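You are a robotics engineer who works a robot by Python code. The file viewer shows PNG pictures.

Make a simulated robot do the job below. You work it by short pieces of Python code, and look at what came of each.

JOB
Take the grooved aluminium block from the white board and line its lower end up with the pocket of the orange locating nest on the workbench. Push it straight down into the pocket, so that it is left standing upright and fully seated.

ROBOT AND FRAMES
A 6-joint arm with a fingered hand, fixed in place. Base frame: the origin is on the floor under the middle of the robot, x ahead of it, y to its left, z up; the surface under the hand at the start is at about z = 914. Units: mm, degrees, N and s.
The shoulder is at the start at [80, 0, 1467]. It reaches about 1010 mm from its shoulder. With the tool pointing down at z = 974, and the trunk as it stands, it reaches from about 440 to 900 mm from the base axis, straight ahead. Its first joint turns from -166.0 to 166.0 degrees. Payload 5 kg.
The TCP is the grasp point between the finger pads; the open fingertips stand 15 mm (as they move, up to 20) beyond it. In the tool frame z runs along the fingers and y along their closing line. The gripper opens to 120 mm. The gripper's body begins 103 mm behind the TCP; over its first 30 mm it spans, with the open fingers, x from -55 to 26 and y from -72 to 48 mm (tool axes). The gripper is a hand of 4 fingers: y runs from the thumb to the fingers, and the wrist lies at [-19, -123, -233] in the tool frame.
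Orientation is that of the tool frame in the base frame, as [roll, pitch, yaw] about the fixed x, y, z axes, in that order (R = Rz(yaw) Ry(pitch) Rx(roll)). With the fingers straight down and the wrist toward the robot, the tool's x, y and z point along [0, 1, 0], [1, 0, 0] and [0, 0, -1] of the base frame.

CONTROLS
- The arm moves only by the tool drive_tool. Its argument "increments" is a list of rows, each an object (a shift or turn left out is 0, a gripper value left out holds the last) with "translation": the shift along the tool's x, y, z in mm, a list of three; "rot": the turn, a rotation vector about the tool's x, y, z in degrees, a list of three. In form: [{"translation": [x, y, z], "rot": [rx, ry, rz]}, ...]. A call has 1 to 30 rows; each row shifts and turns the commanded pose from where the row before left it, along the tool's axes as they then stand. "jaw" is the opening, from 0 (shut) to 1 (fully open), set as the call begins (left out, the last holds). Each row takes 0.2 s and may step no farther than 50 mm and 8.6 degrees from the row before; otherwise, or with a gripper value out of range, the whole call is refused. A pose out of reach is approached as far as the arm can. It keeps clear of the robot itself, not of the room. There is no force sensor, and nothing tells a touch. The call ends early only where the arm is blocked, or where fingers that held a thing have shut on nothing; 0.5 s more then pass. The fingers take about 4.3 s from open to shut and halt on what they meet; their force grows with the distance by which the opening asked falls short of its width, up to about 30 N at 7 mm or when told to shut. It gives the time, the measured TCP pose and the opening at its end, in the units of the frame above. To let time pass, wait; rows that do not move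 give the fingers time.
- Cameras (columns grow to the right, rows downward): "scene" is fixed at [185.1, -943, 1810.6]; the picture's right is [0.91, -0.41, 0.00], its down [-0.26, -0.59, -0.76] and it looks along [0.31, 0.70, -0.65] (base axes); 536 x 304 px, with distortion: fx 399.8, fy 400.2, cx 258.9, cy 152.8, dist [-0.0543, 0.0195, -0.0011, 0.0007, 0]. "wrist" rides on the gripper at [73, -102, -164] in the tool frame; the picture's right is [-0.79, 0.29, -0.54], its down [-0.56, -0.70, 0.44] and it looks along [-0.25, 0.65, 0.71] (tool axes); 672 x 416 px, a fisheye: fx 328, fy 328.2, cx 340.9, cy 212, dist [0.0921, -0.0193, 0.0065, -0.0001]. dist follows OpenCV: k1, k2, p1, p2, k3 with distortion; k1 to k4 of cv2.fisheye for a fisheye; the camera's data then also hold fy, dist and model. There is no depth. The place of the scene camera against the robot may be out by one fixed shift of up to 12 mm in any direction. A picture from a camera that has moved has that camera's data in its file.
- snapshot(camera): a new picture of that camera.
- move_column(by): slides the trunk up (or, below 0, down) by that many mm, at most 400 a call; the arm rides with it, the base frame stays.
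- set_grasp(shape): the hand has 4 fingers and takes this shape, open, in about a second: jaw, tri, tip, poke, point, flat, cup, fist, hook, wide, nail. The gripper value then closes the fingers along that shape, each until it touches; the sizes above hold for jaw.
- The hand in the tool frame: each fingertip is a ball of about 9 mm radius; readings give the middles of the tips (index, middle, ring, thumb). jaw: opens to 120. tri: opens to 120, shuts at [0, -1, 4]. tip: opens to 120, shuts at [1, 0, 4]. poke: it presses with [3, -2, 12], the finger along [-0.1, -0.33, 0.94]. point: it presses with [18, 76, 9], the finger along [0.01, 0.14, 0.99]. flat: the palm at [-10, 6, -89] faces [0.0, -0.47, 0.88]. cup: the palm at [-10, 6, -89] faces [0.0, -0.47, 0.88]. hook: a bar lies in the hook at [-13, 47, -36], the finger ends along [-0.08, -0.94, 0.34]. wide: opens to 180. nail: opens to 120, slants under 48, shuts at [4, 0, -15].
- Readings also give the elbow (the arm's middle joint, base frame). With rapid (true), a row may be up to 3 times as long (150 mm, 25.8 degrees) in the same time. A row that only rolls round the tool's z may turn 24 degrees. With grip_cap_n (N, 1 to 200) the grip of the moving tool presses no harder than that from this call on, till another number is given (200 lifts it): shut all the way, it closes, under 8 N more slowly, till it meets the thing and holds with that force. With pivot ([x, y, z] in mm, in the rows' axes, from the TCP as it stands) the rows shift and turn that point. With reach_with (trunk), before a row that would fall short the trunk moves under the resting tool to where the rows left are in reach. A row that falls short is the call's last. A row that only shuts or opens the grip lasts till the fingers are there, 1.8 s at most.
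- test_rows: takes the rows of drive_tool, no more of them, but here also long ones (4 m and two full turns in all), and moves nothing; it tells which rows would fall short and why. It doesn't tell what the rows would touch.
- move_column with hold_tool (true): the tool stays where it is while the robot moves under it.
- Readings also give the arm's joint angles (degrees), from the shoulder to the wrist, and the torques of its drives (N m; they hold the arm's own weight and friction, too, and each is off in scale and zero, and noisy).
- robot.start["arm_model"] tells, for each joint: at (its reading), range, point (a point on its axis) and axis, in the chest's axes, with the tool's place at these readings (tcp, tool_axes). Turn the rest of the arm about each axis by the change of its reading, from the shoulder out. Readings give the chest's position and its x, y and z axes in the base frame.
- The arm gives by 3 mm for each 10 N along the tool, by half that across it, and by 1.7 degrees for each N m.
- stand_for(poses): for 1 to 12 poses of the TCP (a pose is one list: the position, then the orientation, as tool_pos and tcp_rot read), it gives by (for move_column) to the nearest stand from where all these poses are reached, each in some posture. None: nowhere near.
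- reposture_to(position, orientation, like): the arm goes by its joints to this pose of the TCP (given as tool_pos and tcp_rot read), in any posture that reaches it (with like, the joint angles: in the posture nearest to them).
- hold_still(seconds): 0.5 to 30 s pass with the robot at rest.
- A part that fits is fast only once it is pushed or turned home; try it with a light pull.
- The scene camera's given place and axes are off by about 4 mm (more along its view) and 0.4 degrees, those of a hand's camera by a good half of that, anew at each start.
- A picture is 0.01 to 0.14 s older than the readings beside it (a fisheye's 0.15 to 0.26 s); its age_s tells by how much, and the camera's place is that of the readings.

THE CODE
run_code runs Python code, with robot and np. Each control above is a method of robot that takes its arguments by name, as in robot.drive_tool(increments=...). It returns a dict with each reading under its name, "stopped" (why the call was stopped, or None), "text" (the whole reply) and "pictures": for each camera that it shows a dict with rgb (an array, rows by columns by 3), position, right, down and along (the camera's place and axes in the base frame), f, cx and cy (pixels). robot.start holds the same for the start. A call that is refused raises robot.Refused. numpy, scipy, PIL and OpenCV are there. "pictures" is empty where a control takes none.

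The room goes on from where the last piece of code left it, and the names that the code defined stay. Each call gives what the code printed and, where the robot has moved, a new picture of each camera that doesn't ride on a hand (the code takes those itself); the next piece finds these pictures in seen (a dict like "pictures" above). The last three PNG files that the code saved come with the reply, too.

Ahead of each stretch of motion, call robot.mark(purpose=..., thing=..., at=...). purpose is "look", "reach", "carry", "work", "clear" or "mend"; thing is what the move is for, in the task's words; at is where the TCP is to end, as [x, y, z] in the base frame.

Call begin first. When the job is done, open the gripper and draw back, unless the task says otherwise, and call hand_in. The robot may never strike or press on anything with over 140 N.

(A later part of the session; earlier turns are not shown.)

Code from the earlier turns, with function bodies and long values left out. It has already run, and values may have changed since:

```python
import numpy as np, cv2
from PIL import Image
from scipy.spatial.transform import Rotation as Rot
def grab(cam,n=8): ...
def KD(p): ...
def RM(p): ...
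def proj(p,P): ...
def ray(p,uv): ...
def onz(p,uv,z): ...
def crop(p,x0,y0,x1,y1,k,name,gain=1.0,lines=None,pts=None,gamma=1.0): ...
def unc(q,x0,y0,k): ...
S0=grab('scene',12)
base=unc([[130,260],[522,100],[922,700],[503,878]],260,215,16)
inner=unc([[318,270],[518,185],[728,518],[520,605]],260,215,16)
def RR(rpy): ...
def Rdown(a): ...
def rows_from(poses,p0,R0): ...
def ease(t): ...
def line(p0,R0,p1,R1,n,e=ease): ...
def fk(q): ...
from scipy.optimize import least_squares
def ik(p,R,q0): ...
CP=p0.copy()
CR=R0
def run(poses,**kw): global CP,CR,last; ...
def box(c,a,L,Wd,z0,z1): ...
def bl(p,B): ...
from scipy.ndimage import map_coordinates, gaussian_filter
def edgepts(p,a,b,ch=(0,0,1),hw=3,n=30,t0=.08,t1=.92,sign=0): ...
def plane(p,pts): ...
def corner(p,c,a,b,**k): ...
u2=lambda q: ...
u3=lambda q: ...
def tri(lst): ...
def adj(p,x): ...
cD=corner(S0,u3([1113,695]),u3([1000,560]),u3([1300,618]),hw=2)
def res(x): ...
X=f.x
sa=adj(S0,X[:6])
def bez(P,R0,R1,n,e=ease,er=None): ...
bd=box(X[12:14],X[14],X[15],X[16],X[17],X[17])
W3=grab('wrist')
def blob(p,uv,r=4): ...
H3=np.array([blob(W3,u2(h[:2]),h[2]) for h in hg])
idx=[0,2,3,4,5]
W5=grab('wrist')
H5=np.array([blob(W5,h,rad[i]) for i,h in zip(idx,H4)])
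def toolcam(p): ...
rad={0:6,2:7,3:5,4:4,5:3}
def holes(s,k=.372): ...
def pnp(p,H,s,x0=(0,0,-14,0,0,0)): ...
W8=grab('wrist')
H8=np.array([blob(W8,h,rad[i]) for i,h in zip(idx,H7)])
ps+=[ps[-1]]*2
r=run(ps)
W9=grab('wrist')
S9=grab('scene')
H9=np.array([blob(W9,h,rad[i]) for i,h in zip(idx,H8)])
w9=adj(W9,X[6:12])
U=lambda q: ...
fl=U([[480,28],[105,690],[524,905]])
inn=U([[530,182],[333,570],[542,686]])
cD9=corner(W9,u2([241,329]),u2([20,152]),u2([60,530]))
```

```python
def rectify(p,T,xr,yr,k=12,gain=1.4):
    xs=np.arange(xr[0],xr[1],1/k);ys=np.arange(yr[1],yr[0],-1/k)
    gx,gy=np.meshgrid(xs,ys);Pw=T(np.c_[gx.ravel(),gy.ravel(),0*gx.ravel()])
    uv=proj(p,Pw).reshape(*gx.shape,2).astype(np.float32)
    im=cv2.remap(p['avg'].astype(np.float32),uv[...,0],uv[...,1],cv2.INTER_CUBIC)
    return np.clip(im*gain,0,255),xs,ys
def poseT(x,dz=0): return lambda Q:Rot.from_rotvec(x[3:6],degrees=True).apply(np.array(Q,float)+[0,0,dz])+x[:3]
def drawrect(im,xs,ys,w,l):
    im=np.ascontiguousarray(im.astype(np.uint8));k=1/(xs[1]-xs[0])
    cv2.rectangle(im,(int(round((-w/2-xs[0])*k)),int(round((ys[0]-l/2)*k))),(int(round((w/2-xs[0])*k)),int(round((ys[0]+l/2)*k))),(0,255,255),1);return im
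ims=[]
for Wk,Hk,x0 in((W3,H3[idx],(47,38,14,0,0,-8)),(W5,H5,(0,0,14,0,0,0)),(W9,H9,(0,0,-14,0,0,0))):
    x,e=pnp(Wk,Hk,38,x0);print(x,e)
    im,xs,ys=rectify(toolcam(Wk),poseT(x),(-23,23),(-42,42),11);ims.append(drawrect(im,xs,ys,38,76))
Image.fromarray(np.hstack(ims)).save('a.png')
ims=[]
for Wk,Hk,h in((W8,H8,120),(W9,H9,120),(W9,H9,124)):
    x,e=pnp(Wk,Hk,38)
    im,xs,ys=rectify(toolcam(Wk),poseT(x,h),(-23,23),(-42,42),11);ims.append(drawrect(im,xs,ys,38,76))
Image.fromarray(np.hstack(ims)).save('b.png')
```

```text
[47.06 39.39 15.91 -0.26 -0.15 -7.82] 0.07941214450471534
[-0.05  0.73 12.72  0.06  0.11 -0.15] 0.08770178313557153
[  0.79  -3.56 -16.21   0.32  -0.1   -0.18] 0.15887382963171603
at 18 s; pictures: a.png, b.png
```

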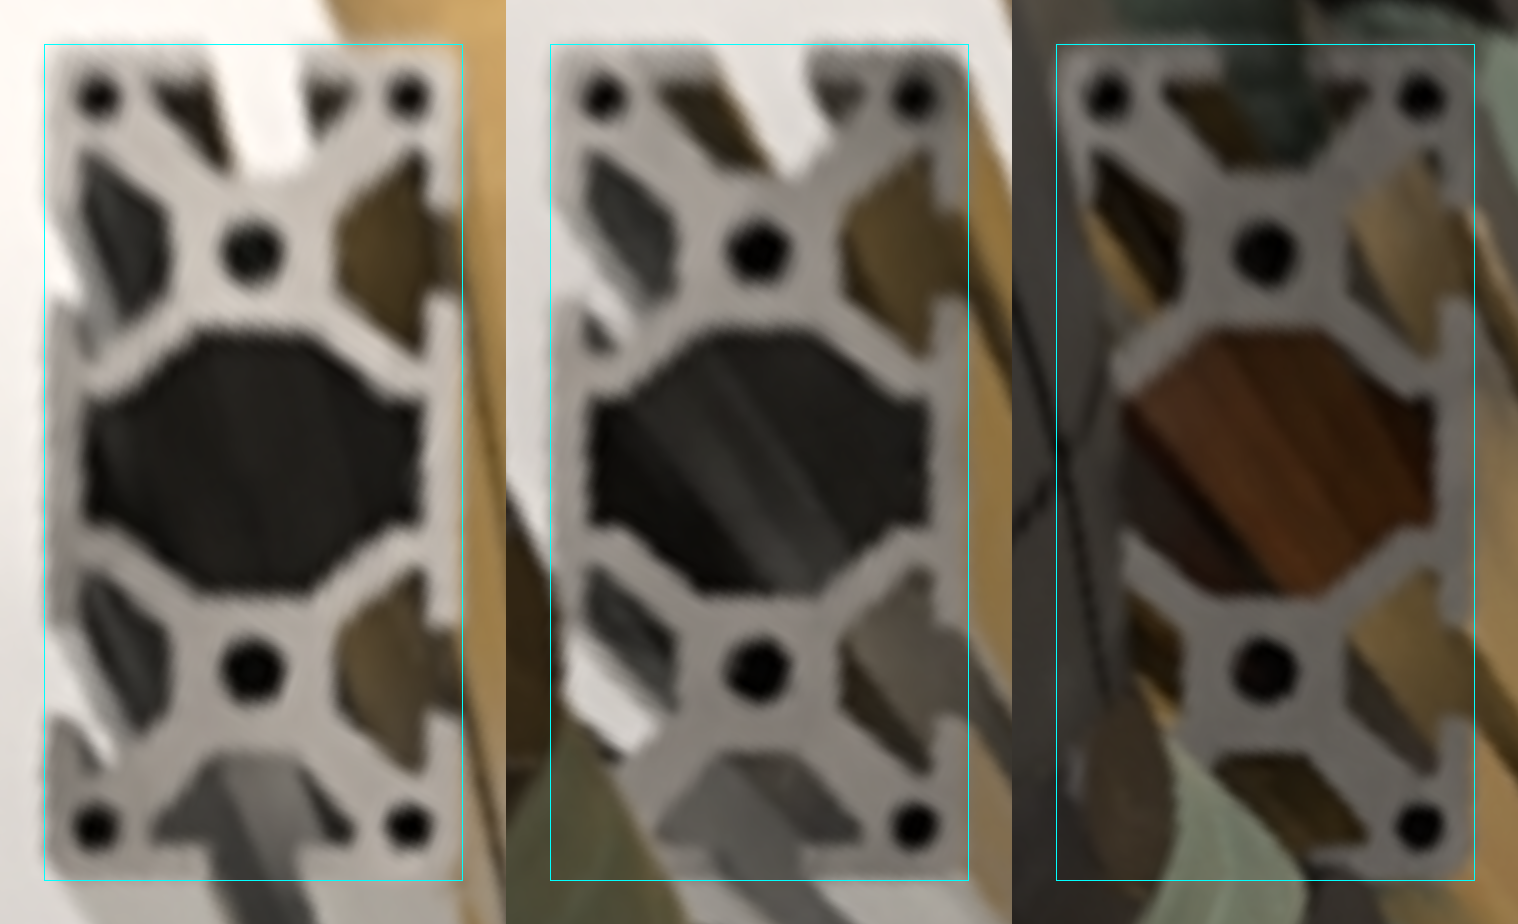

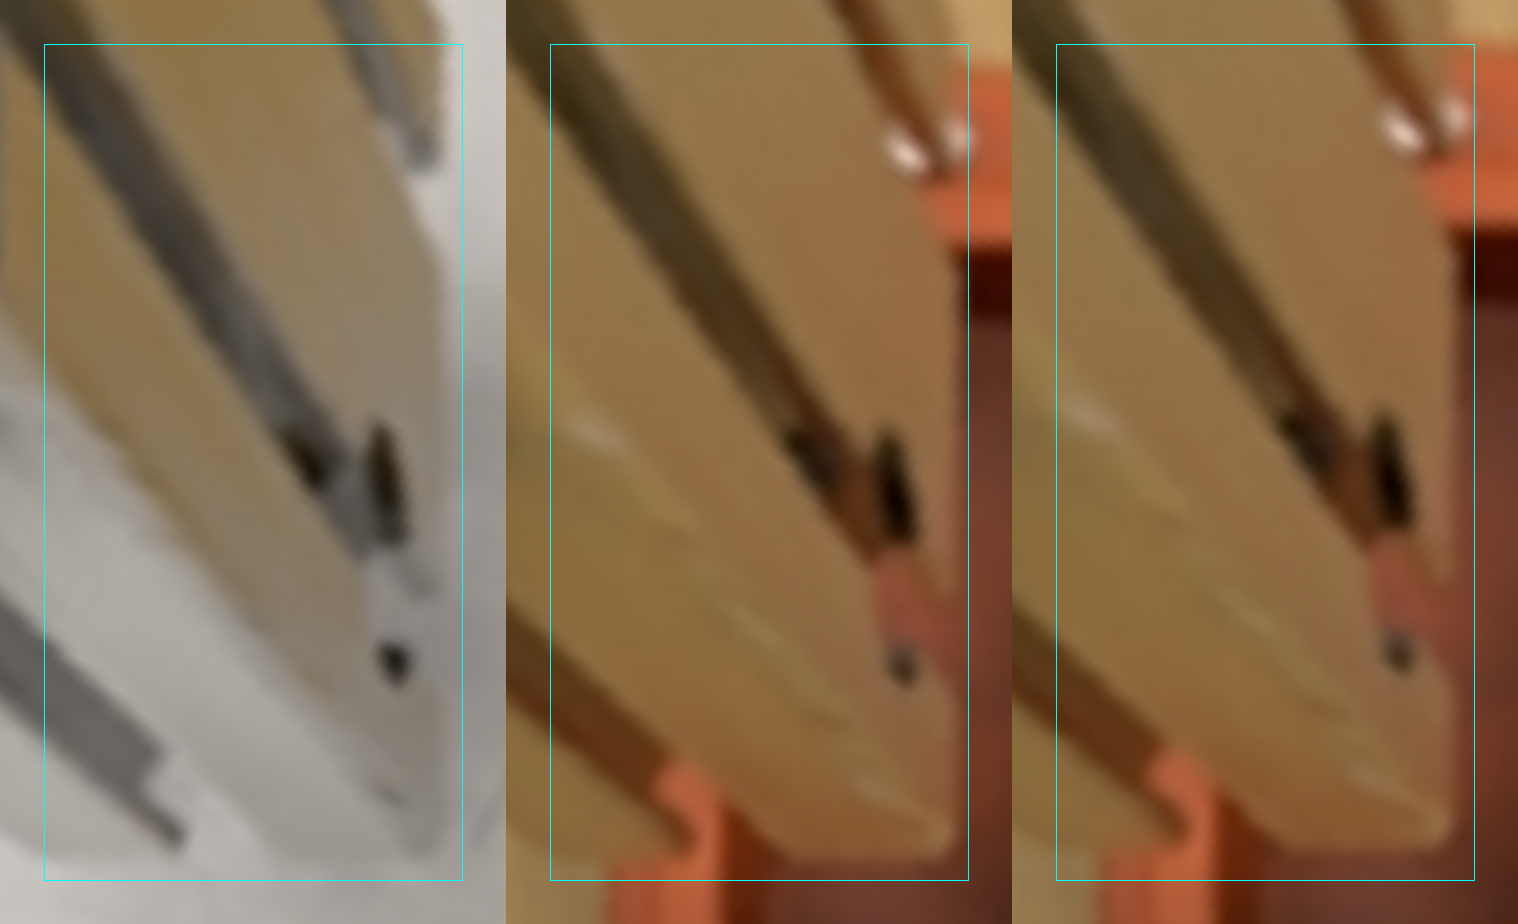

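```python
LUM=(.299,.587,.114);CHR=(1,-1,0)
# nest dims d: iw, il, wall, rim h, fw, fl, flange h, floor h   (nest frame: base axes, origin on the table)
def nseg(name,d):
    iw,il,t,h,fw,fl_,fh,fz=d
    kind,side=name.split(':')
    w,l,z={'in':(iw,il,h),'out':(iw+2*t,il+2*t,h),'foot':(iw+2*t,il+2*t,fh),'ft':(fw,fl_,fh),'fb':(fw,fl_,0),'floor':(iw,il,fz)}[kind]
    s=1 if side[0]=='+' else -1
    return np.array([[s*w/2,-l/2,z],[s*w/2,l/2,z]]) if side[1]=='x' else np.array([[-w/2,s*l/2,z],[w/2,s*l/2,z]])
def meas(p,seg,t0,t1,ch,hw=2,step=1.5):
    a=seg[0]+(seg[1]-seg[0])*t0;b=seg[0]+(seg[1]-seg[0])*t1
    u=proj(p,[a,(a+b)/2,b]);n=max(2,int(np.linalg.norm(u[0]-u[1])/step))
    return np.r_[edgepts(p,u[0],u[1],ch,hw,n,0,1-1/n),edgepts(p,u[1],u[2],ch,hw,n,0,1)]
def eres(p,seg,pts):
    n=np.cross(seg[0]-p['position'],seg[1]-p['position']);n/=np.linalg.norm(n);return ray(p,pts)@n*p['f']
def nT(n): return lambda Q:Rot.from_euler('z',n[3],degrees=True).apply(Q)+n[:3]
d0=np.array([39.8,77.3,6.5,24.5,80,140,4,4]);n0=np.array([530,-389.6,914.5,0])
SE=[('in:+x',.08,.92,LUM),('in:-x',.08,.92,LUM),('in:+y',.15,.85,LUM),('in:-y',.15,.85,LUM),('out:-x',.08,.92,LUM),('out:-y',.1,.9,LUM),('foot:-x',.1,.9,LUM),('foot:-y',.1,.9,LUM),('ft:+x',.05,.95,CHR),('ft:+y',.08,.92,CHR),('fb:-x',.05,.95,LUM),('fb:-y',.08,.92,LUM)]
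WE=[('in:+x',.05,.95,LUM),('in:-x',.86,.95,LUM),('in:+y',.08,.92,LUM),('in:-y',.65,.92,LUM),('out:+y',.08,.92,LUM),('fb:+x',.05,.95,LUM),('fb:+y',.05,.95,LUM),('ft:-x',.75,.96,LUM),('ft:-y',.55,.95,LUM),('floor:-y',.55,.8,LUM),('floor:-x',.75,.85,LUM)]
nn,dd=n0,d0
for it in range(2):
    mS=[(e[0],meas(sa,nT(nn)(nseg(e[0],dd)),*e[1:],hw=1.3)) for e in SE]
    mW=[(e[0],meas(w9,nT(nn)(nseg(e[0],dd)),*e[1:],hw=2.2)) for e in WE]
    def rs(x,sp=False):
        s=adj(sa,np.r_[0,0,0,x[12:15]])
        r=[eres(s,nT(x[:4])(nseg(k,x[4:12])),q) for k,q in mS]+[eres(w9,nT(x[:4])(nseg(k,x[4:12])),q) for k,q in mW]
        if sp: return r
        return np.concatenate([v/np.sqrt(len(v))/.15 for v in r]+[x[12:15]/.2,[(x[2]-914)/1.5]])
    f=least_squares(rs,np.r_[nn,dd,0,0,0]);nn,dd=f.x[:4],f.x[4:12];print(f.x)
    if it==0: sa=adj(sa,np.r_[0,0,0,f.x[12:15]])
for (k,_),v in zip(mS+mW,rs(f.x,True)): print(k,round(v.mean(),2),round(v.std(),2))
sa=adj(sa,np.r_[0,0,0,f.x[12:15]])
crop(W9,165,250,315,416,6,'a.png',1.4,None,np.concatenate([q for _,q in mW]))
crop(S0,260,215,325,275,16,'b.png',1.4,None,np.concatenate([q for _,q in mS]))
```

```text
[ 530.77 -388.12  916.11    0.07   40.45   78.32    6.77   27.41   79.2   138.98    6.58    5.54   -0.16   -0.01    0.02]
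[ 530.93 -387.94  916.39    0.12   40.28   78.25    6.92   27.72   79.05  138.71    7.07    5.9    -0.03   -0.01   -0.  ]
in:+x 0.02 0.05
in:-x 0.03 0.06
in:+y 0.02 0.08
in:-y 0.03 0.09
out:-x -0.07 0.22
out:-y 0.01 0.05
foot:-x 0.08 0.11
foot:-y -0.06 0.06
ft:+x -0.13 0.07
ft:+y 0.13 0.16
fb:-x 0.08 0.09
fb:-y -0.14 0.09
in:+x -0.04 0.19
in:-x 0.11 0.09
in:+y -0.0 0.15
in:-y 0.11 0.16
out:+y -0.02 0.08
fb:+x 0.09 0.33
fb:+y -0.02 0.73
ft:-x 0.01 0.51
ft:-y 0.07 0.09
floor:-y -0.13 1.04
floor:-x -0.18 1.07
at 18 s; pictures: a.png, b.png
```

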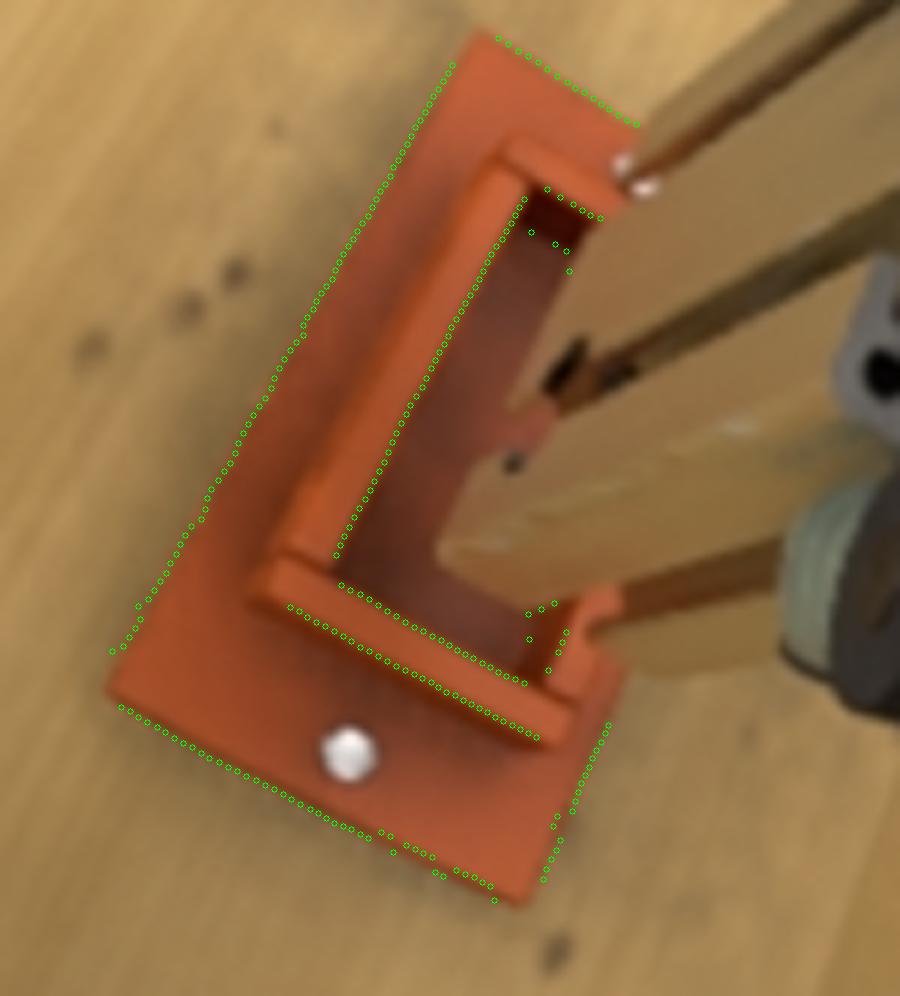

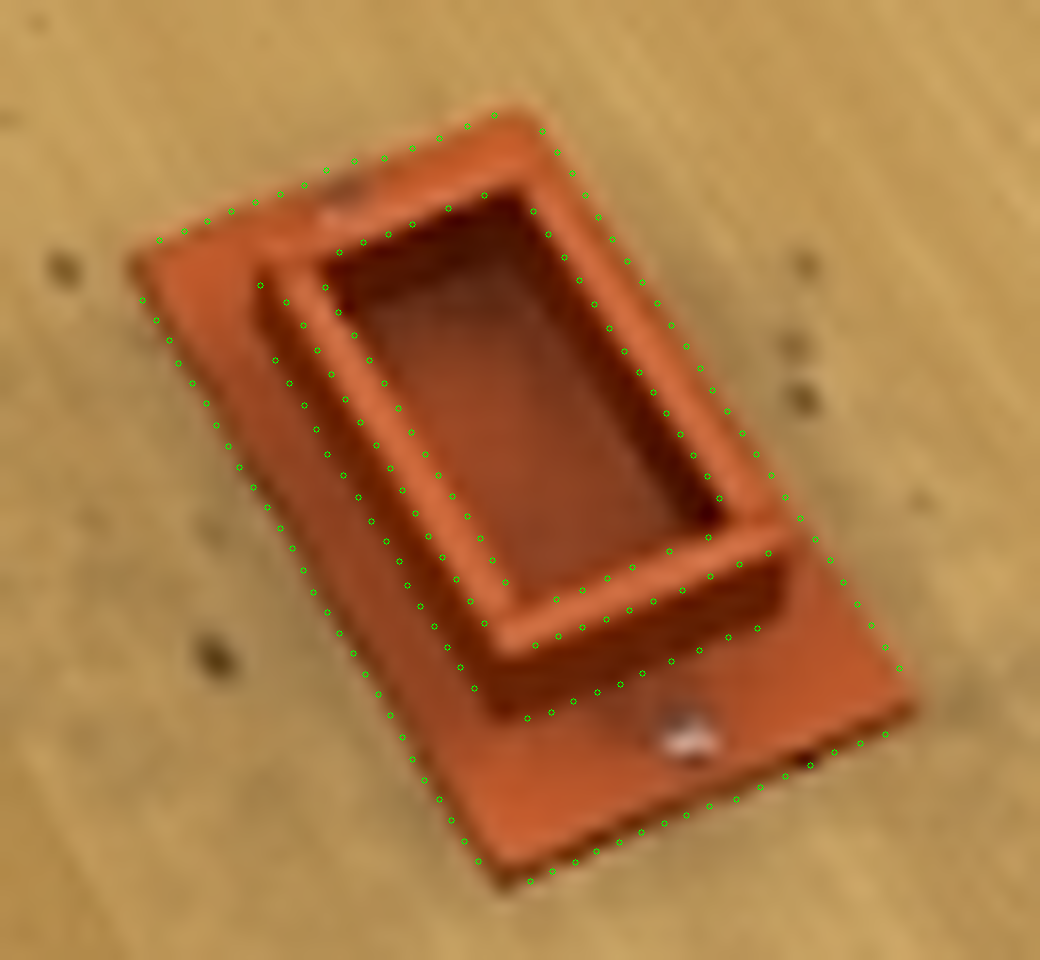

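```python
def bseg(name,b):
    Wd,L,Hh=b
    return {'bx':np.array([[Wd/2,-L/2,Hh],[Wd/2,L/2,Hh]]),'by':np.array([[-Wd/2,-L/2,Hh],[Wd/2,-L/2,Hh]])}[name]
BD=(37.8,75.8,114.)
def blockfit(Wk,Hprev,x0=None):
    Hk=np.array([blob(Wk,h,rad[i]) for i,h in zip(idx,Hprev)]);c=toolcam(Wk)
    x,_=pnp(Wk,Hk,38)
    m=[('bx',meas(c,poseT(x)(bseg('bx',BD)),.38,.66,(0,1,0),2)),('bx',meas(c,poseT(x)(bseg('bx',BD)),.05,.16,(0,1,0),2)),('by',meas(c,poseT(x)(bseg('by',BD)),.66,.9,(0,1,0),2))]
    def rs(x): return np.concatenate([(proj(c,poseT(x)(holes(38)))-Hk).ravel()/.15]+[eres(c,poseT(x)(bseg(k,BD)),q)/np.sqrt(len(q))/.2 for k,q in m])
    f=least_squares(rs,x);return f.x,Hk,m,f
def t2w(Wk,wk,Q):
    c=toolcam(Wk);return (np.array(Q)-c['position'])@RM(c).T@RM(wk)+wk['position']
xb,H9,m,f=blockfit(W9,H9);print(xb,f.cost)
Q=t2w(W9,w9,poseT(xb)([[0,0,114],[0,0,0],[0,38,114]]));print(Q,np.degrees(np.arctan2(*(Q[2]-Q[0])[1::-1])))
off=np.r_[nn[:2],nn[2]+dd[3]]-Q[0];print('to rim',off,'CP',CP)
Bw=t2w(W9,w9,poseT(xb)(box((0,0),0,37.8,75.8,0,114)))
crop(S9,260,180,330,275,11,'c.png',1.6,bl(sa,Bw))
```

```text
[  0.72  -3.46 -16.05   0.21   0.05  -0.22] 2.721885413367982
[[ 531.48 -382.92 1007.35]
 [ 531.74 -383.95 1121.34]
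 [ 531.73 -420.91 1007.01]] -89.62464934951947
to rim [ -0.55  -5.02 -63.24] CP [ 533. -386. 1105.]
at 18 s; pictures: c.png
```

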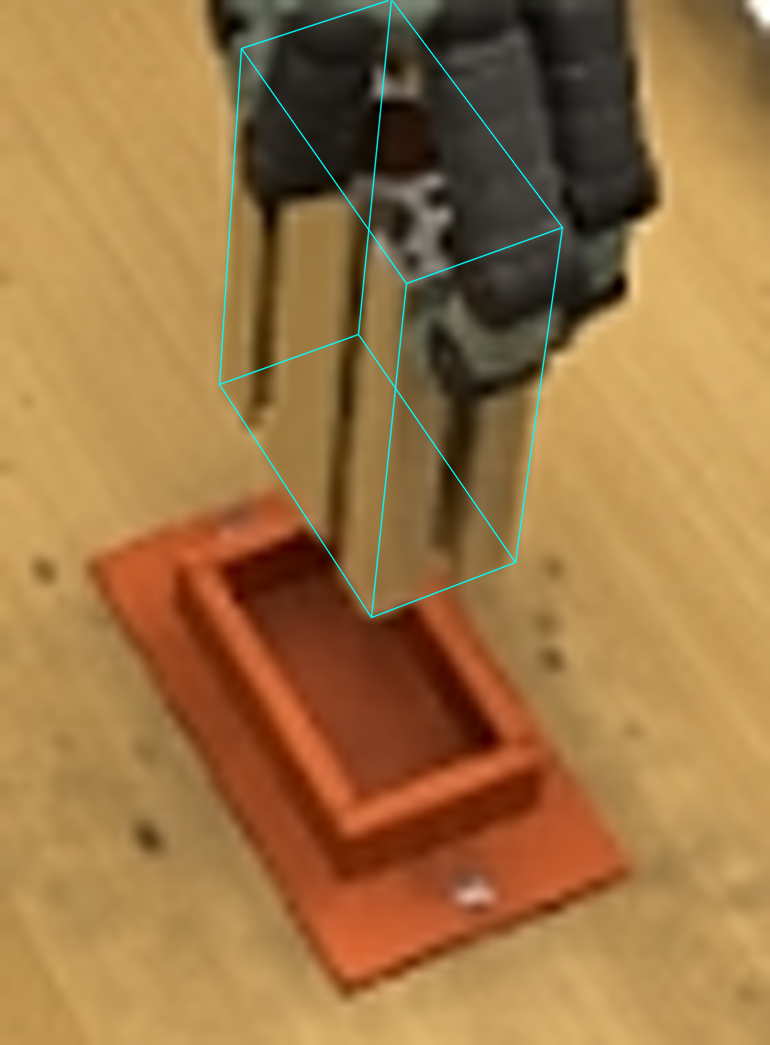

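```python
tgt=CP+[-.6,-4.3,-57];R1=Rot.from_euler('xz',[-.4,-.15],degrees=True)*CR
robot.mark(purpose='carry',thing='grooved aluminium block',at=[float(v) for v in tgt])
ps=bez([CP,tgt+[0,0,35],tgt],CR,R1,7);r=run(ps+[ps[-1]]*2)
def look():
    global Wn,Sn,Hn,xb,rel
    Wn=grab('wrist');Sn=grab('scene');wn=adj(Wn,X[6:12])
    xb,Hn,m,f=blockfit(Wn,Hn);print('block in tool',xb,round(f.cost,1))
    Q=t2w(Wn,wn,poseT(xb)([[0,0,114],[0,0,0],[0,38,114]]));print('bottom',Q[0],'top',Q[1],np.degrees(np.arctan2(*(Q[2]-Q[0])[1::-1])))
    Bw=t2w(Wn,wn,poseT(xb)(box((0,0),0,37.8,75.8,0,114)))
    return wn,Bw,m
Hn=H9;wn,Bw,m=look();W10,S10=Wn,Sn
def nl(p,n): return [tuple(proj(p,nT(n)(nseg(k+':'+s_,dd)))) for k in('in','ft') for s_ in('+x','-x','+y','-y')]
crop(Wn,180,240,320,416,6,'a.png',1.5)
crop(Wn,180,240,320,416,6,'b.png',1.5,bl(wn,Bw)+nl(wn,nn),np.concatenate([q for _,q in m]))
crop(Sn,260,200,330,275,13,'c.png',1.6)
```

```text
None time_s: 19.5
tool_pos: [532.8, -390.3, 1048.9]
tcp_rot: [179.7, 0.1, -0.3]
opening: 64.0
shape: tri
fingertips: [[10.5, 43.7, 4.0], [-12.0, 44.3, 4.4], [-33.6, -4.7, -77.2], [1.0, -44.3, 3.8]]
joint angles: [31.5, 25.4, 0.0, 100.1, -32.0, -102.0, 45.3]
joint torques: [-1.26, 23.06, 0.38, 7.43, -1.04, 0.9, 0.11]
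elbow: [260.2, -108.4, 1116.7]
joints allow a turn about the tool's z of: [30.0, -140.0]
trunk travel left (down, up): [-746.0, 94.0]
chest position: [-0.2, -0.0, 1466.7]
chest axes: [[1.0, 0.0, -0.0003], [0.0, 1.0, 0.0002], [0.0003, -0.0002, 1.0]]
block in tool [  0.83  -3.54 -16.16   0.25   0.01  -0.12] 2.4
bottom [ 532.67 -387.27  951.4 ] top [ 532.74 -387.11 1065.4 ] -90.20827488412839
at 20 s; pictures: scene, a.png, b.png, c.png
```

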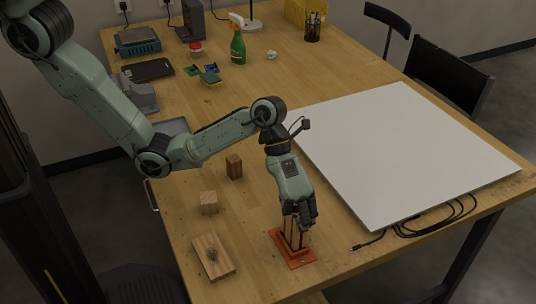

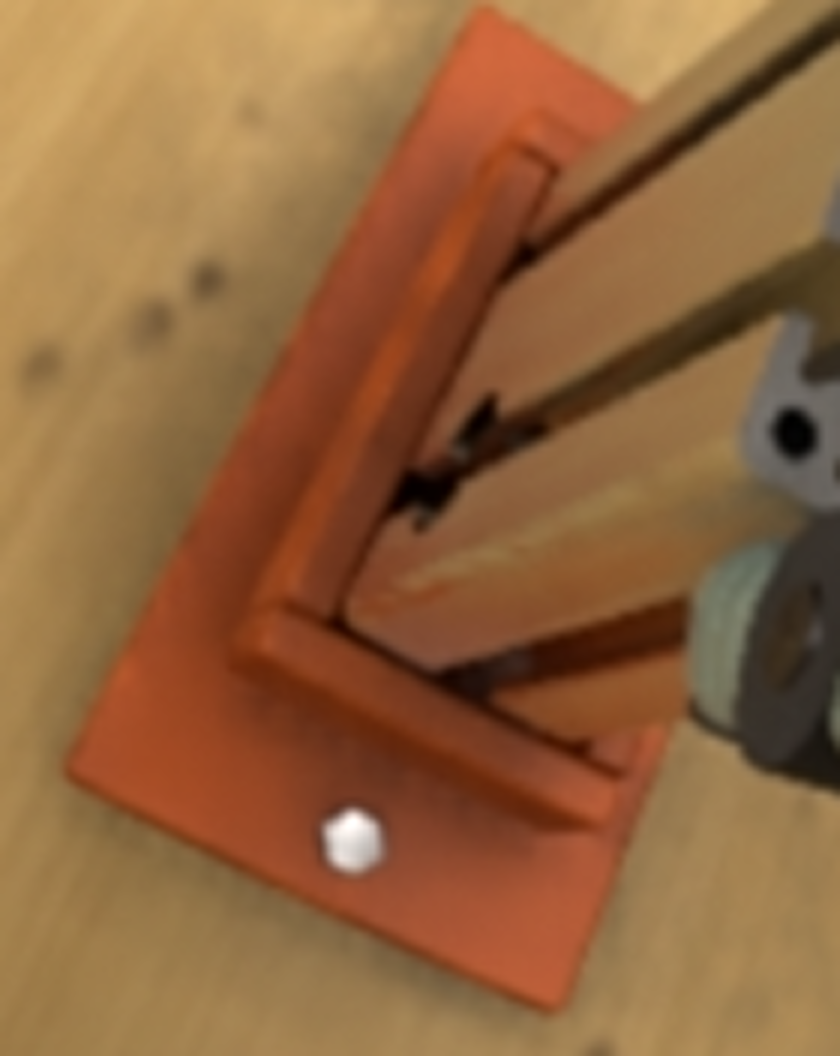

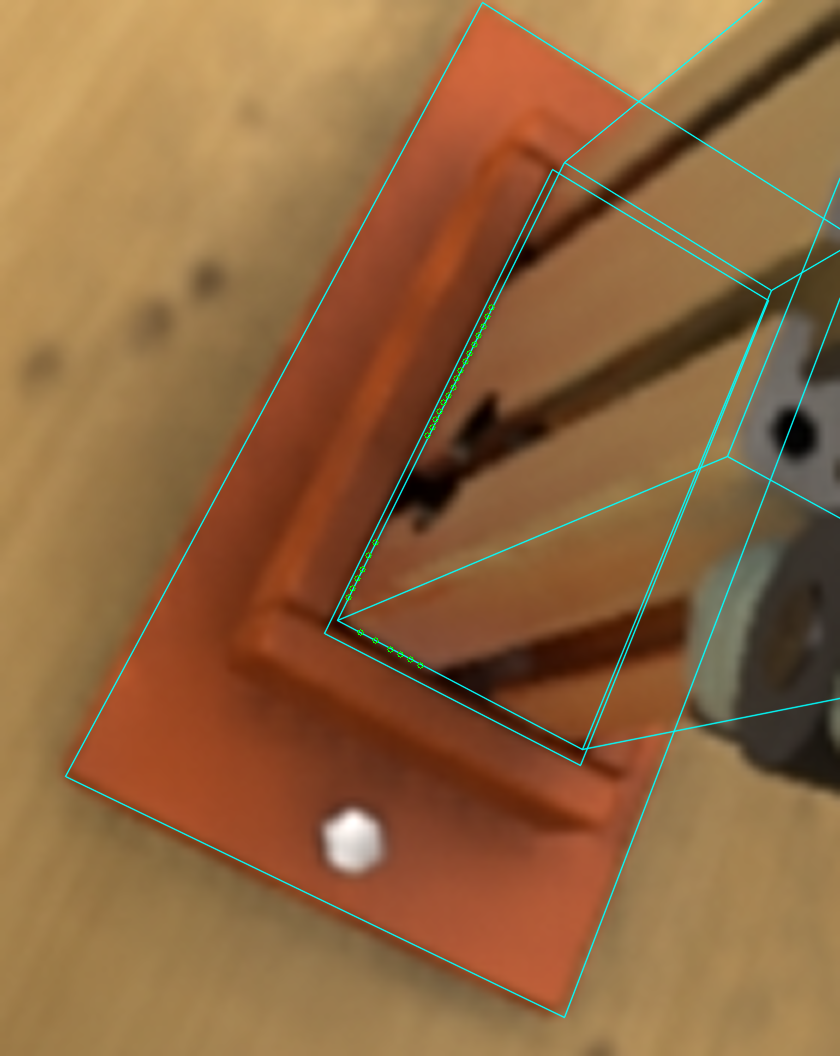

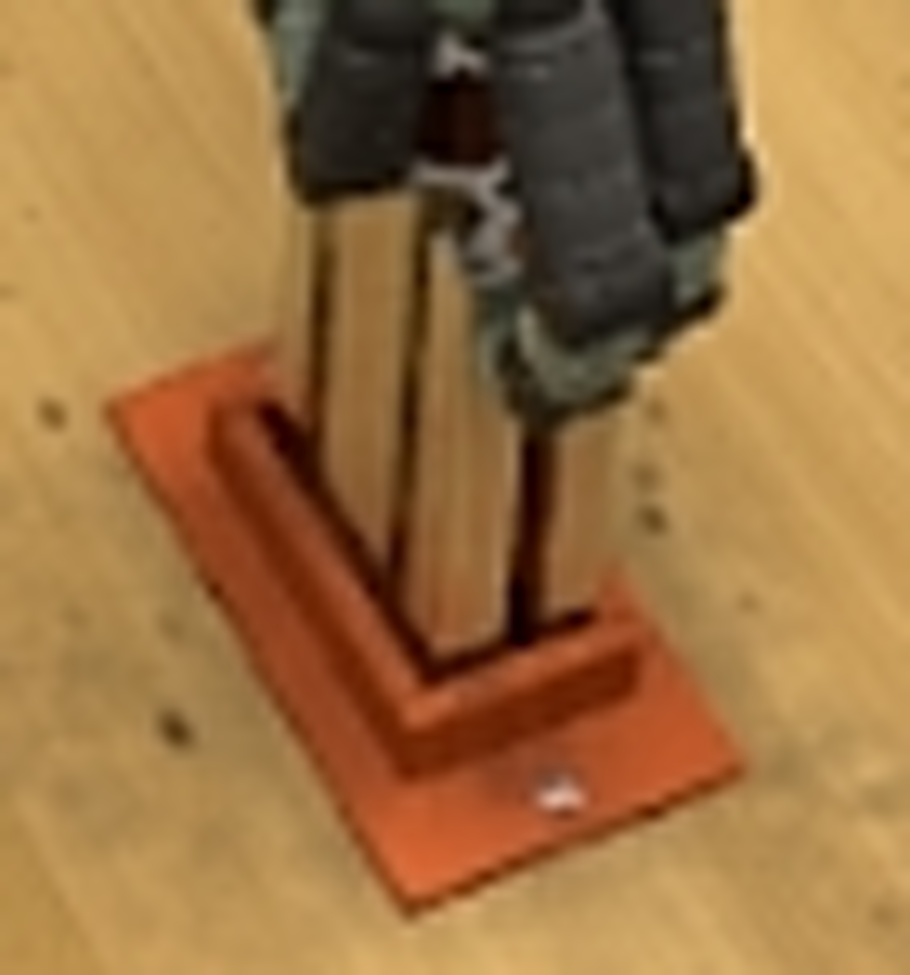

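```python
from scipy.ndimage import spline_filter
def prep(p):
    a=np.log(p['avg']+15);return [spline_filter(gaussian_filter(a[...,c],.6),3) for c in(0,1)]
def samp(pr,uv): return np.array([map_coordinates(c,[uv[:,1],uv[:,0]],order=3,prefilter=False,mode='nearest') for c in pr])
zt,zf,zr=nn[2],nn[2]+dd[6],nn[2]+dd[3]
feats=[(onz(w9,U(q),zt)[0],7) for q in([235,275],[188,312],[92,348],[555,950])]
feats+=[(onz(w9,u2(q),zt)[0],8) for q in([439,403],[269,539],[394,358],[465,465])]
feats+=[(onz(w9,U(q),zf)[0],7) for q in([480,34],[112,686],[522,898])]+[(onz(w9,U([349,755]),zf+2)[0],7)]
feats+=[(onz(w9,U(q),zr)[0],3.5) for q in([300,558],[560,702],[512,166],[400,668],[548,738])]
feats+=[(onz(w9,cD9,936.5)[0],8)]
pr9=prep(W9);g=np.stack(np.meshgrid(np.linspace(-1,1,15),np.linspace(-1,1,15)),-1).reshape(-1,2)
Ab=np.c_[np.ones(len(g)),g];Pb=np.eye(len(g))-Ab@np.linalg.pinv(Ab)
def register(Wk,wk,verbose=True):
    pr=prep(Wk);o=[]
    for c,r_ in feats:
        G=c+np.c_[g*r_,0*g[:,0]];ref=(samp(pr9,proj(w9,G))@Pb).ravel();ref/=np.linalg.norm(ref)
        def e(d):
            v=(samp(pr,proj(wk,G+[d[0],d[1],0]))@Pb).ravel();return v/np.linalg.norm(v)-ref
        f=least_squares(e,[0.01,0.01],diff_step=None,x_scale=1,bounds=(-4,4));Hs=f.jac.T@f.jac;Hs/=np.linalg.eigvalsh(Hs)[-1]
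        o.append((c,proj(wk,c+[*f.x,0])[0],np.linalg.cholesky(Hs+1e-6*np.eye(2)).T,f.cost,f.x))
    def rs(x):
        w_=adj(wk,x);return np.concatenate([L@(onz(w_,uv,c[2])[0]-c)[:2]/(.12+2*cost) for c,uv,L,cost,_ in o]+[x[:3]/1.5,x[3:]/.3])
    f=least_squares(rs,np.zeros(6),loss='soft_l1');w_=adj(wk,f.x)
    if verbose:
        for c,uv,L,cost,d in o: print(c,d,round(cost,3),(onz(w_,uv,c[2])[0]-c)[:2])
    print('cam corr',f.x);return w_
def report(Wk,w_):
    Q=t2w(Wk,w_,poseT(xb)([[0,0,114],[0,0,0],[0,38,114]]));c=np.r_[nn[:2],zr]
    print('bottom rel rim',Q[0]-c,'lean',(Q[1]-Q[0])[:2],'yaw',np.degrees(np.arctan2(*(Q[2]-Q[0])[1::-1]))+90-nn[3]);return Q[0]-c
wr=register(Wn,wn);rel=report(Wn,wr)
def scene_chk(Sk,Wk,w_):
    Bw=t2w(Wk,w_,poseT(xb)(box((0,0),0,37.8,75.8,0,114)));zb=Bw[4:,2].mean()
    qa=np.r_[meas(sa,Bw[[4,7]],.38,.62,(0,1,0),1.),meas(sa,Bw[[4,7]],.85,.94,(0,1,0),1.)];qb=np.r_[meas(sa,Bw[[7,6]],.12,.3,(0,1,0),1.),meas(sa,Bw[[7,6]],.72,.85,(0,1,0),1.)]
    print('scene says bottom x,y rel',onz(sa,qa,zb)[:,0]+18.9-nn[0],onz(sa,qb,zb)[:,1]+37.9-nn[1])
    crop(Sk,260,200,330,275,13,'c.png',1.6,bl(sa,Bw)+nl(sa,nn),np.r_[qa,qb]);return Bw
Bw=scene_chk(Sn,Wn,wr)
crop(Wn,180,240,320,416,6,'b.png',1.5,nl(wr,nn))
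```

```text
[ 585.48 -392.61  916.39] [ 0.21 -0.57] 0.004 [ 0.01 -0.06]
[ 589.2  -382.36  916.39] [ 0.1 -0.6] 0.005 [-0.13 -0.13]
[ 600.08 -367.96  916.39] [ 0.26 -0.62] 0.002 [ 0.   -0.18]
[ 481.47 -314.63  916.39] [-0.83 -0.09] 0.225 [-0.76  0.18]
[ 630.03 -501.11  916.39] [ 0.25 -0.84] 0.002 [ 0.01 -0.03]
[ 660.47 -375.38  916.39] [ 0.38 -0.53] 0.005 [ 0.03 -0.08]
[ 668.93 -509.09  916.39] [ 0.36 -0.8 ] 0.005 [ 0.05 -0.02]
[ 595.91 -475.76  916.39] [ 0.11 -0.75] 0.003 [-0.06  0.  ]
[ 569.97 -455.83  923.47] [ 0.32 -0.51] 0.016 [0.19 0.2 ]
[ 569.91 -319.85  923.47] [ 0.4  -0.23] 0.024 [0.16 0.08]
[ 492.93 -319.69  923.47] [ 0.01 -0.15] 0.02 [0.02 0.13]
[ 530.65 -328.07  925.47] [ 0.11 -0.27] 0.008 [-0.01  0.04]
[ 555.61 -349.49  944.11] [ 0.93 -0.26] 0.087 [0.7 0.1]
[ 506.95 -348.96  944.11] [ 0.08 -0.43] 0.02 [ 0.03 -0.07]
[ 555.34 -427.18  944.11] [-0.84 -0.42] 0.073 [-0.99  0.21]
[ 533.35 -341.73  944.11] [-1.77 -0.1 ] 0.039 [-1.92  0.24]
[ 506.33 -342.75  944.11] [-0.15 -0.63] 0.028 [-0.2  -0.29]
[ 741.3  -455.15  936.5 ] [0.44 1.2 ] 0.074 [0.01 1.74]
cam corr [ 0.66  0.76  0.72 -0.    0.17 -0.06]
bottom rel rim [1.39 0.84 6.47] lean [-0.24  0.01] yaw -0.29354373918216525
scene says bottom x,y rel [ 0.27  0.34 -0.32  0.23 -1.31 -1.31 -1.32 -1.27] [-1.11 -1.26 -1.25 -1.09 -2.   -1.99 -1.84  0.4 ]
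at 20 s; pictures: c.png, b.png
```

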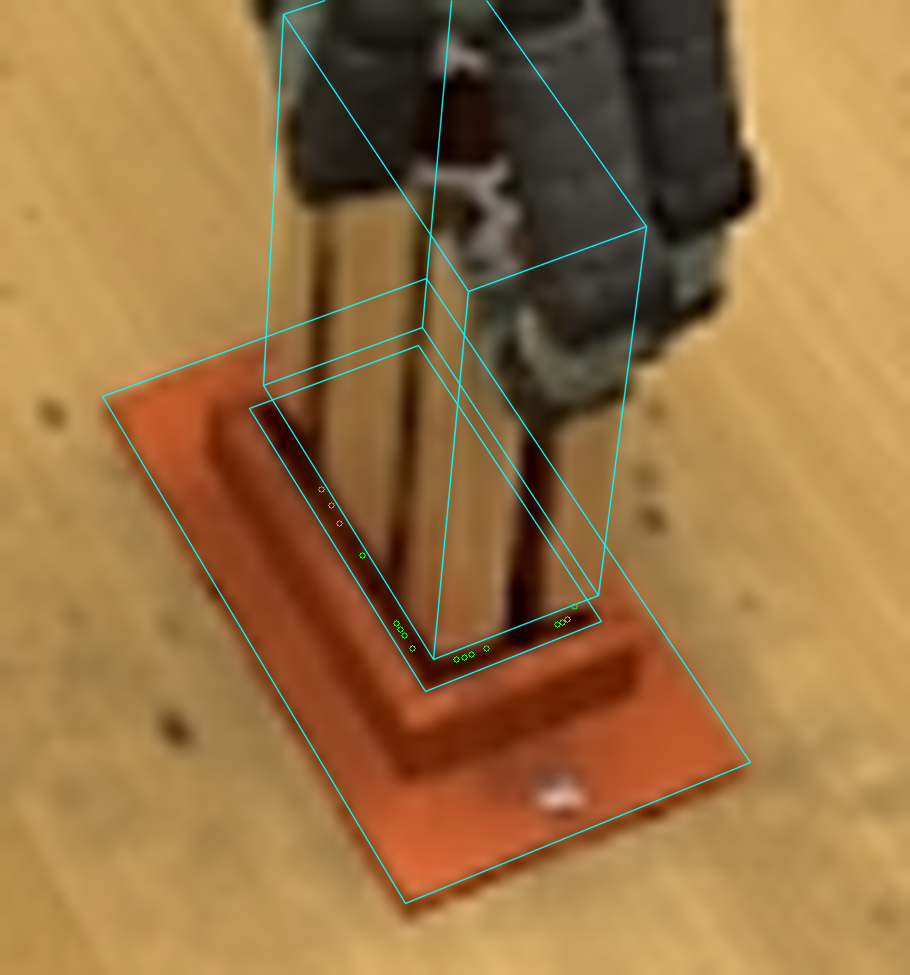

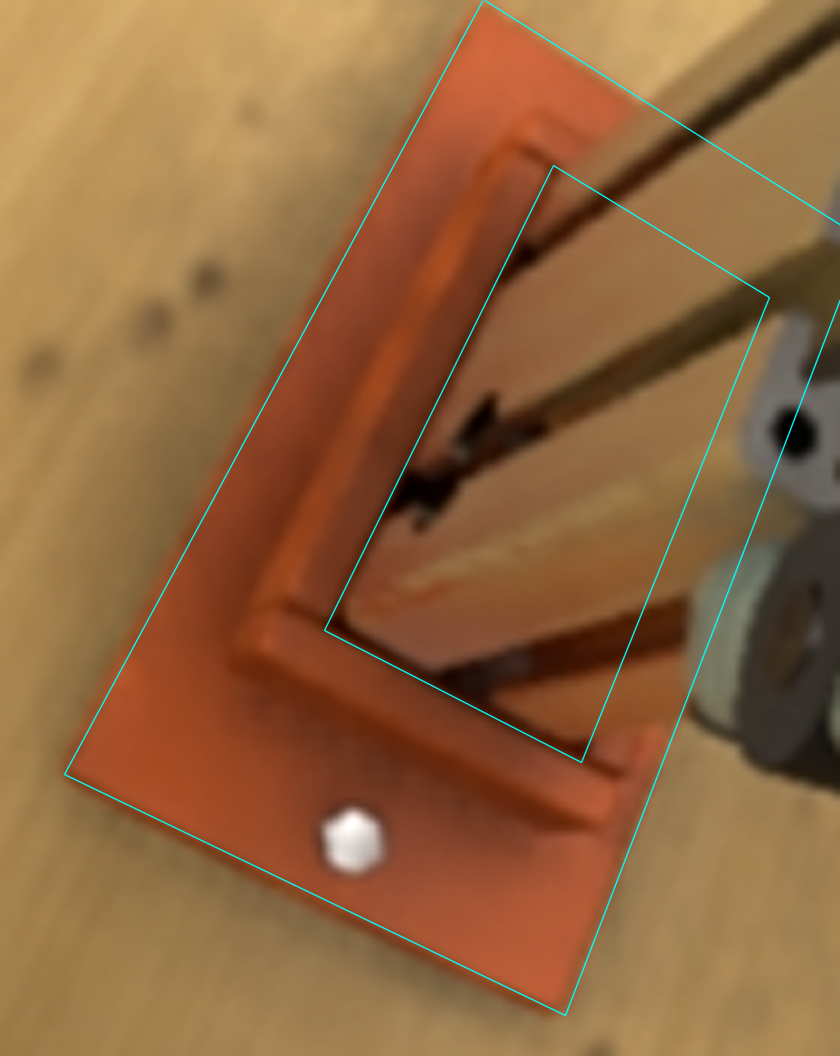

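```python
def scene_chk(Sk,Wk,w_):
    Bw=t2w(Wk,w_,poseT(xb)(box((0,0),0,37.8,75.8,0,114)));zb=Bw[4:,2].mean();s=dict(sa);s['avg']=Sk['avg']
    def ms(seg,t0,t1):
        u=proj(s,seg);return edgepts(s,u[0],u[1],(0,1,0),1.8,4,t0,t1,sign=-1)
    qa=np.r_[ms(Bw[[4,7]],.42,.58),ms(Bw[[4,7]],.86,.93)];qb=np.r_[ms(Bw[[7,6]],.12,.3),ms(Bw[[7,6]],.72,.82)]
    print('scene says bottom x,y rel',onz(sa,qa,zb)[:,0]+18.9-nn[0],onz(sa,qb,zb)[:,1]+37.9-nn[1])
    crop(Sk,260,200,330,275,13,'c.png',1.6,None,np.r_[qa,qb]);return Bw
Bw=scene_chk(Sn,Wn,wr)
```

```text
scene says bottom x,y rel [2.14 1.97 2.3  2.51 1.7  1.73 1.89 2.01] [ 0.53  0.27  0.01  0.02 -0.25 -0.2  -0.22 -0.32]
at 20 s; pictures: c.png
```

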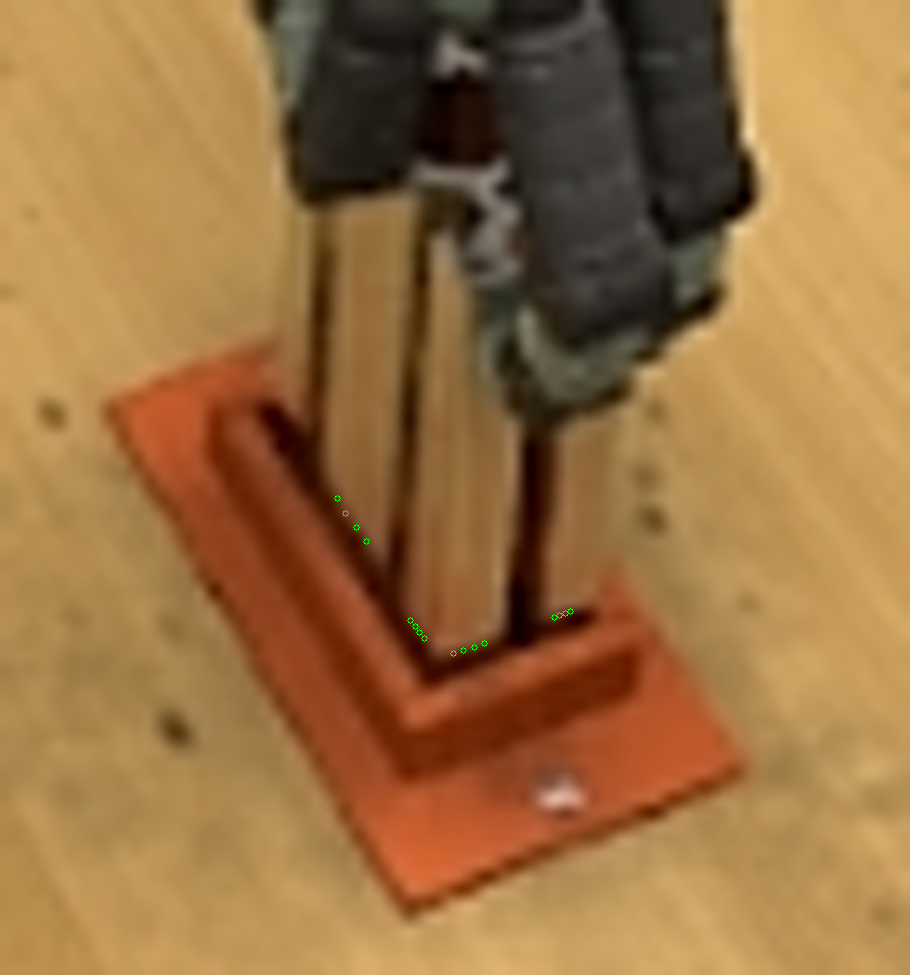

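```python
tgt=CP+[-1.7,-.5,-4.5];R1=Rot.from_euler('z',.25,degrees=True)*CR
robot.mark(purpose='carry',thing='grooved aluminium block',at=[float(v) for v in tgt])
ps=line(CP,CR,tgt,R1,3);r=run(ps+[ps[-1]]*2)
wn,Bw,m=look();wr=register(Wn,wn,False);rel=report(Wn,wr);Bw=scene_chk(Sn,Wn,wr)
crop(Wn,180,240,320,416,6,'a.png',1.5)
```

```text
None time_s: 20.6
tool_pos: [530.0, -390.3, 1044.9]
tcp_rot: [179.7, 0.1, 0.2]
opening: 64.0
shape: tri
fingertips: [[10.5, 43.7, 4.0], [-11.3, 42.9, 4.8], [-33.6, -4.7, -77.2], [1.0, -44.3, 3.8]]
joint angles: [31.8, 24.8, 0.0, 100.3, -31.6, -101.2, 44.9]
joint torques: [-1.41, 22.64, 0.46, 7.88, -1.18, 1.0, 0.18]
elbow: [256.0, -110.4, 1118.0]
joints allow a turn about the tool's z of: [30.0, -140.0]
trunk travel left (down, up): [-746.0, 94.0]
chest position: [-0.2, -0.0, 1466.7]
chest axes: [[1.0, 0.0, -0.0003], [0.0, 1.0, 0.0002], [0.0003, -0.0002, 1.0]]
block in tool [  1.51  -3.78 -16.31   0.29   0.18   0.89] 8.8
bottom [ 530.64 -389.21  945.76] top [ 530.33 -389.29 1059.76] -90.61046761381996
cam corr [ 0.19  0.28 -0.81  0.02  0.12 -0.06]
bottom rel rim [ 0.12 -0.27  1.94] lean [-0.54 -0.23] yaw -0.7345398988904422
scene says bottom x,y rel [0.35 0.38 0.81 0.56 0.87 1.41 1.93 1.45] [ 0.33  0.39  0.1  -0.06  0.64  0.75  0.81  0.67]
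at 21 s; pictures: scene, c.png, a.png
```

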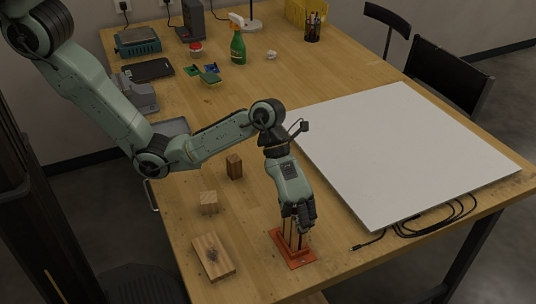

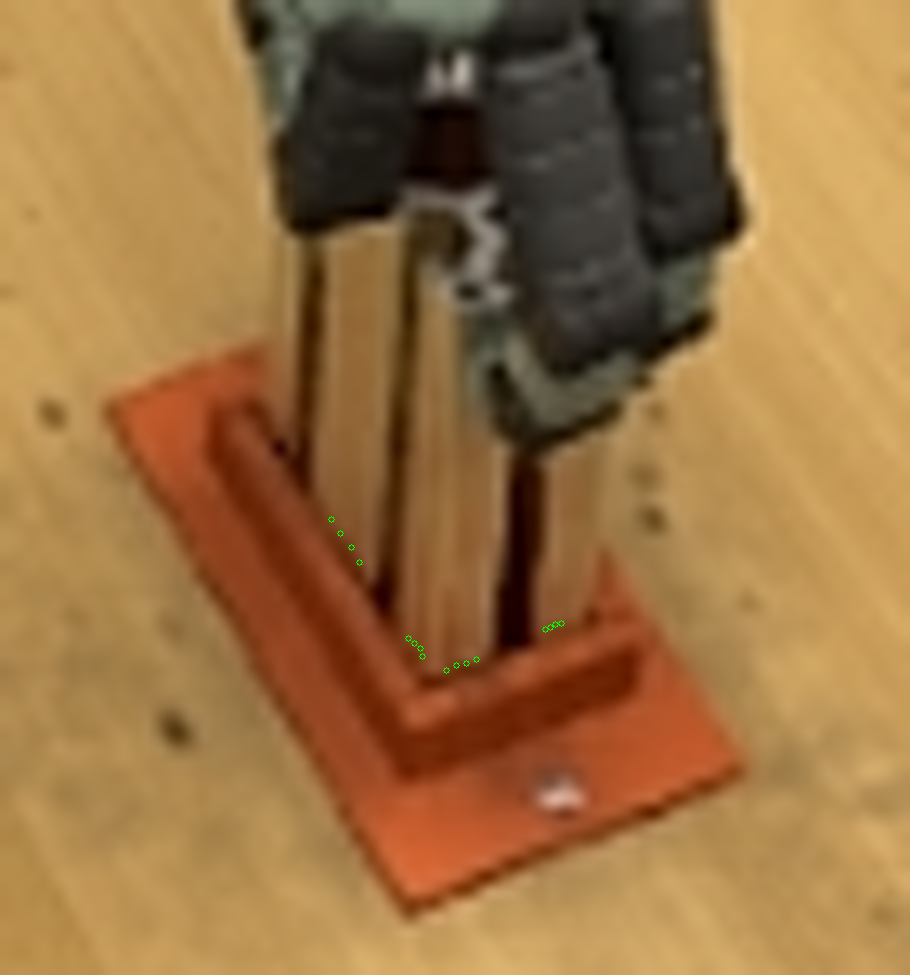

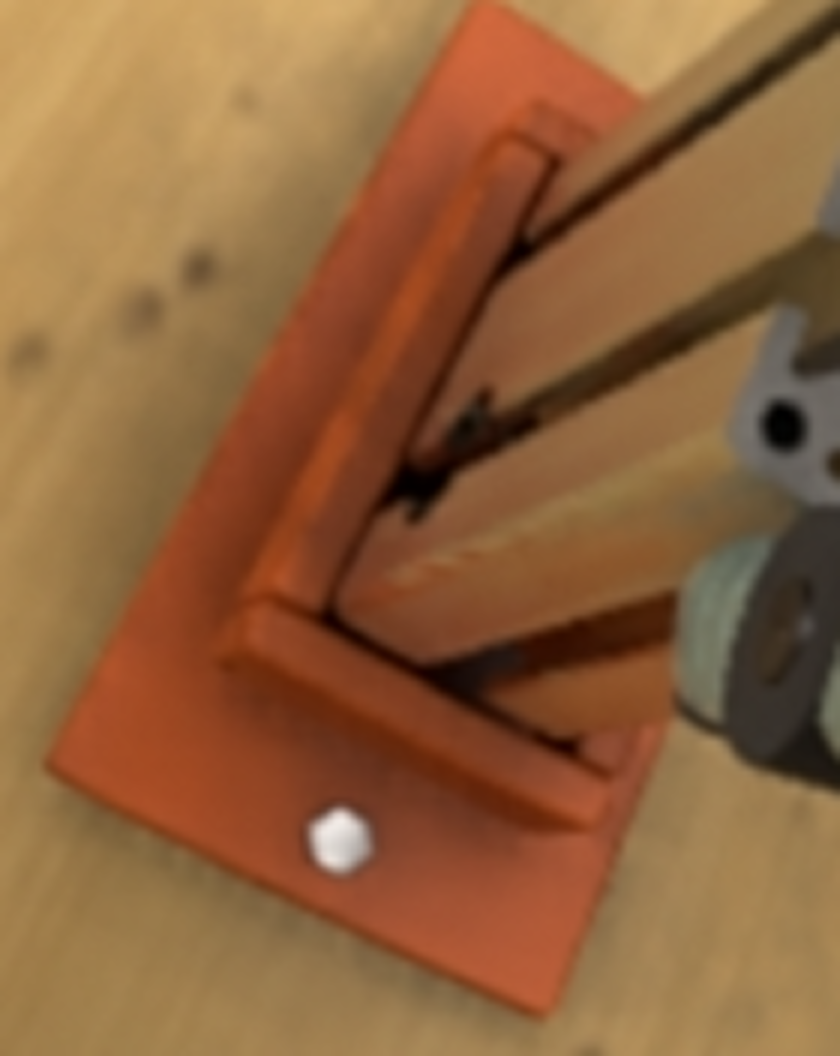

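```python
tgt=CP+[0,.1,-9];R1=Rot.from_euler('z',.45,degrees=True)*CR
robot.mark(purpose='work',thing='grooved aluminium block into the pocket of the orange locating nest',at=[float(tgt[0]),float(tgt[1]),1018.])
ps=[(CP+[0,.1,-dz],R1) for dz in(.7,2,4,6.5,9,9)];r=run(ps)
wn,Bw,m=look();print('holes only',pnp(Wn,Hn,38));xb=pnp(Wn,Hn,38)[0];wr=register(Wn,wn,False);rel=report(Wn,wr)
crop(Wn,175,180,395,416,4,'a.png',1.5);crop(Sn,260,200,330,275,13,'c.png',1.6)
```

```text
None time_s: 21.9
tool_pos: [529.1, -390.5, 1035.6]
tcp_rot: [179.7, 0.1, 0.3]
opening: 64.0
shape: tri
fingertips: [[10.5, 43.7, 4.0], [-11.3, 42.9, 4.8], [-33.6, -4.7, -77.2], [1.0, -44.3, 3.8]]
joint angles: [31.8, 24.1, 0.0, 99.7, -31.5, -100.2, 45.6]
joint torques: [-1.27, 22.18, 0.39, 7.58, -1.05, 0.97, 0.19]
elbow: [252.3, -105.6, 1110.3]
joints allow a turn about the tool's z of: [30.0, -140.0]
trunk travel left (down, up): [-746.0, 94.0]
chest position: [-0.2, -0.1, 1466.7]
chest axes: [[1.0, 0.0, -0.0003], [0.0, 1.0, 0.0003], [0.0003, -0.0003, 1.0]]
block in tool [  1.61  -3.86 -16.44   0.39  -0.19   0.92] 14.1
bottom [ 530.58 -388.24  936.81] top [ 531.05 -388.55 1050.81] -90.59968645676736
holes only (array([  1.85,  -4.2 , -16.95,   0.63,   0.12,   0.97]), np.float64(0.1759967511824243))
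cam corr [ 0.92 -0.27 -1.49  0.04  0.08 -0.08]
bottom rel rim [ 0.67  1.33 -5.32] lean [-0.35 -0.89] yaw -0.8182707701236142
at 22 s; pictures: scene, a.png, c.png
```

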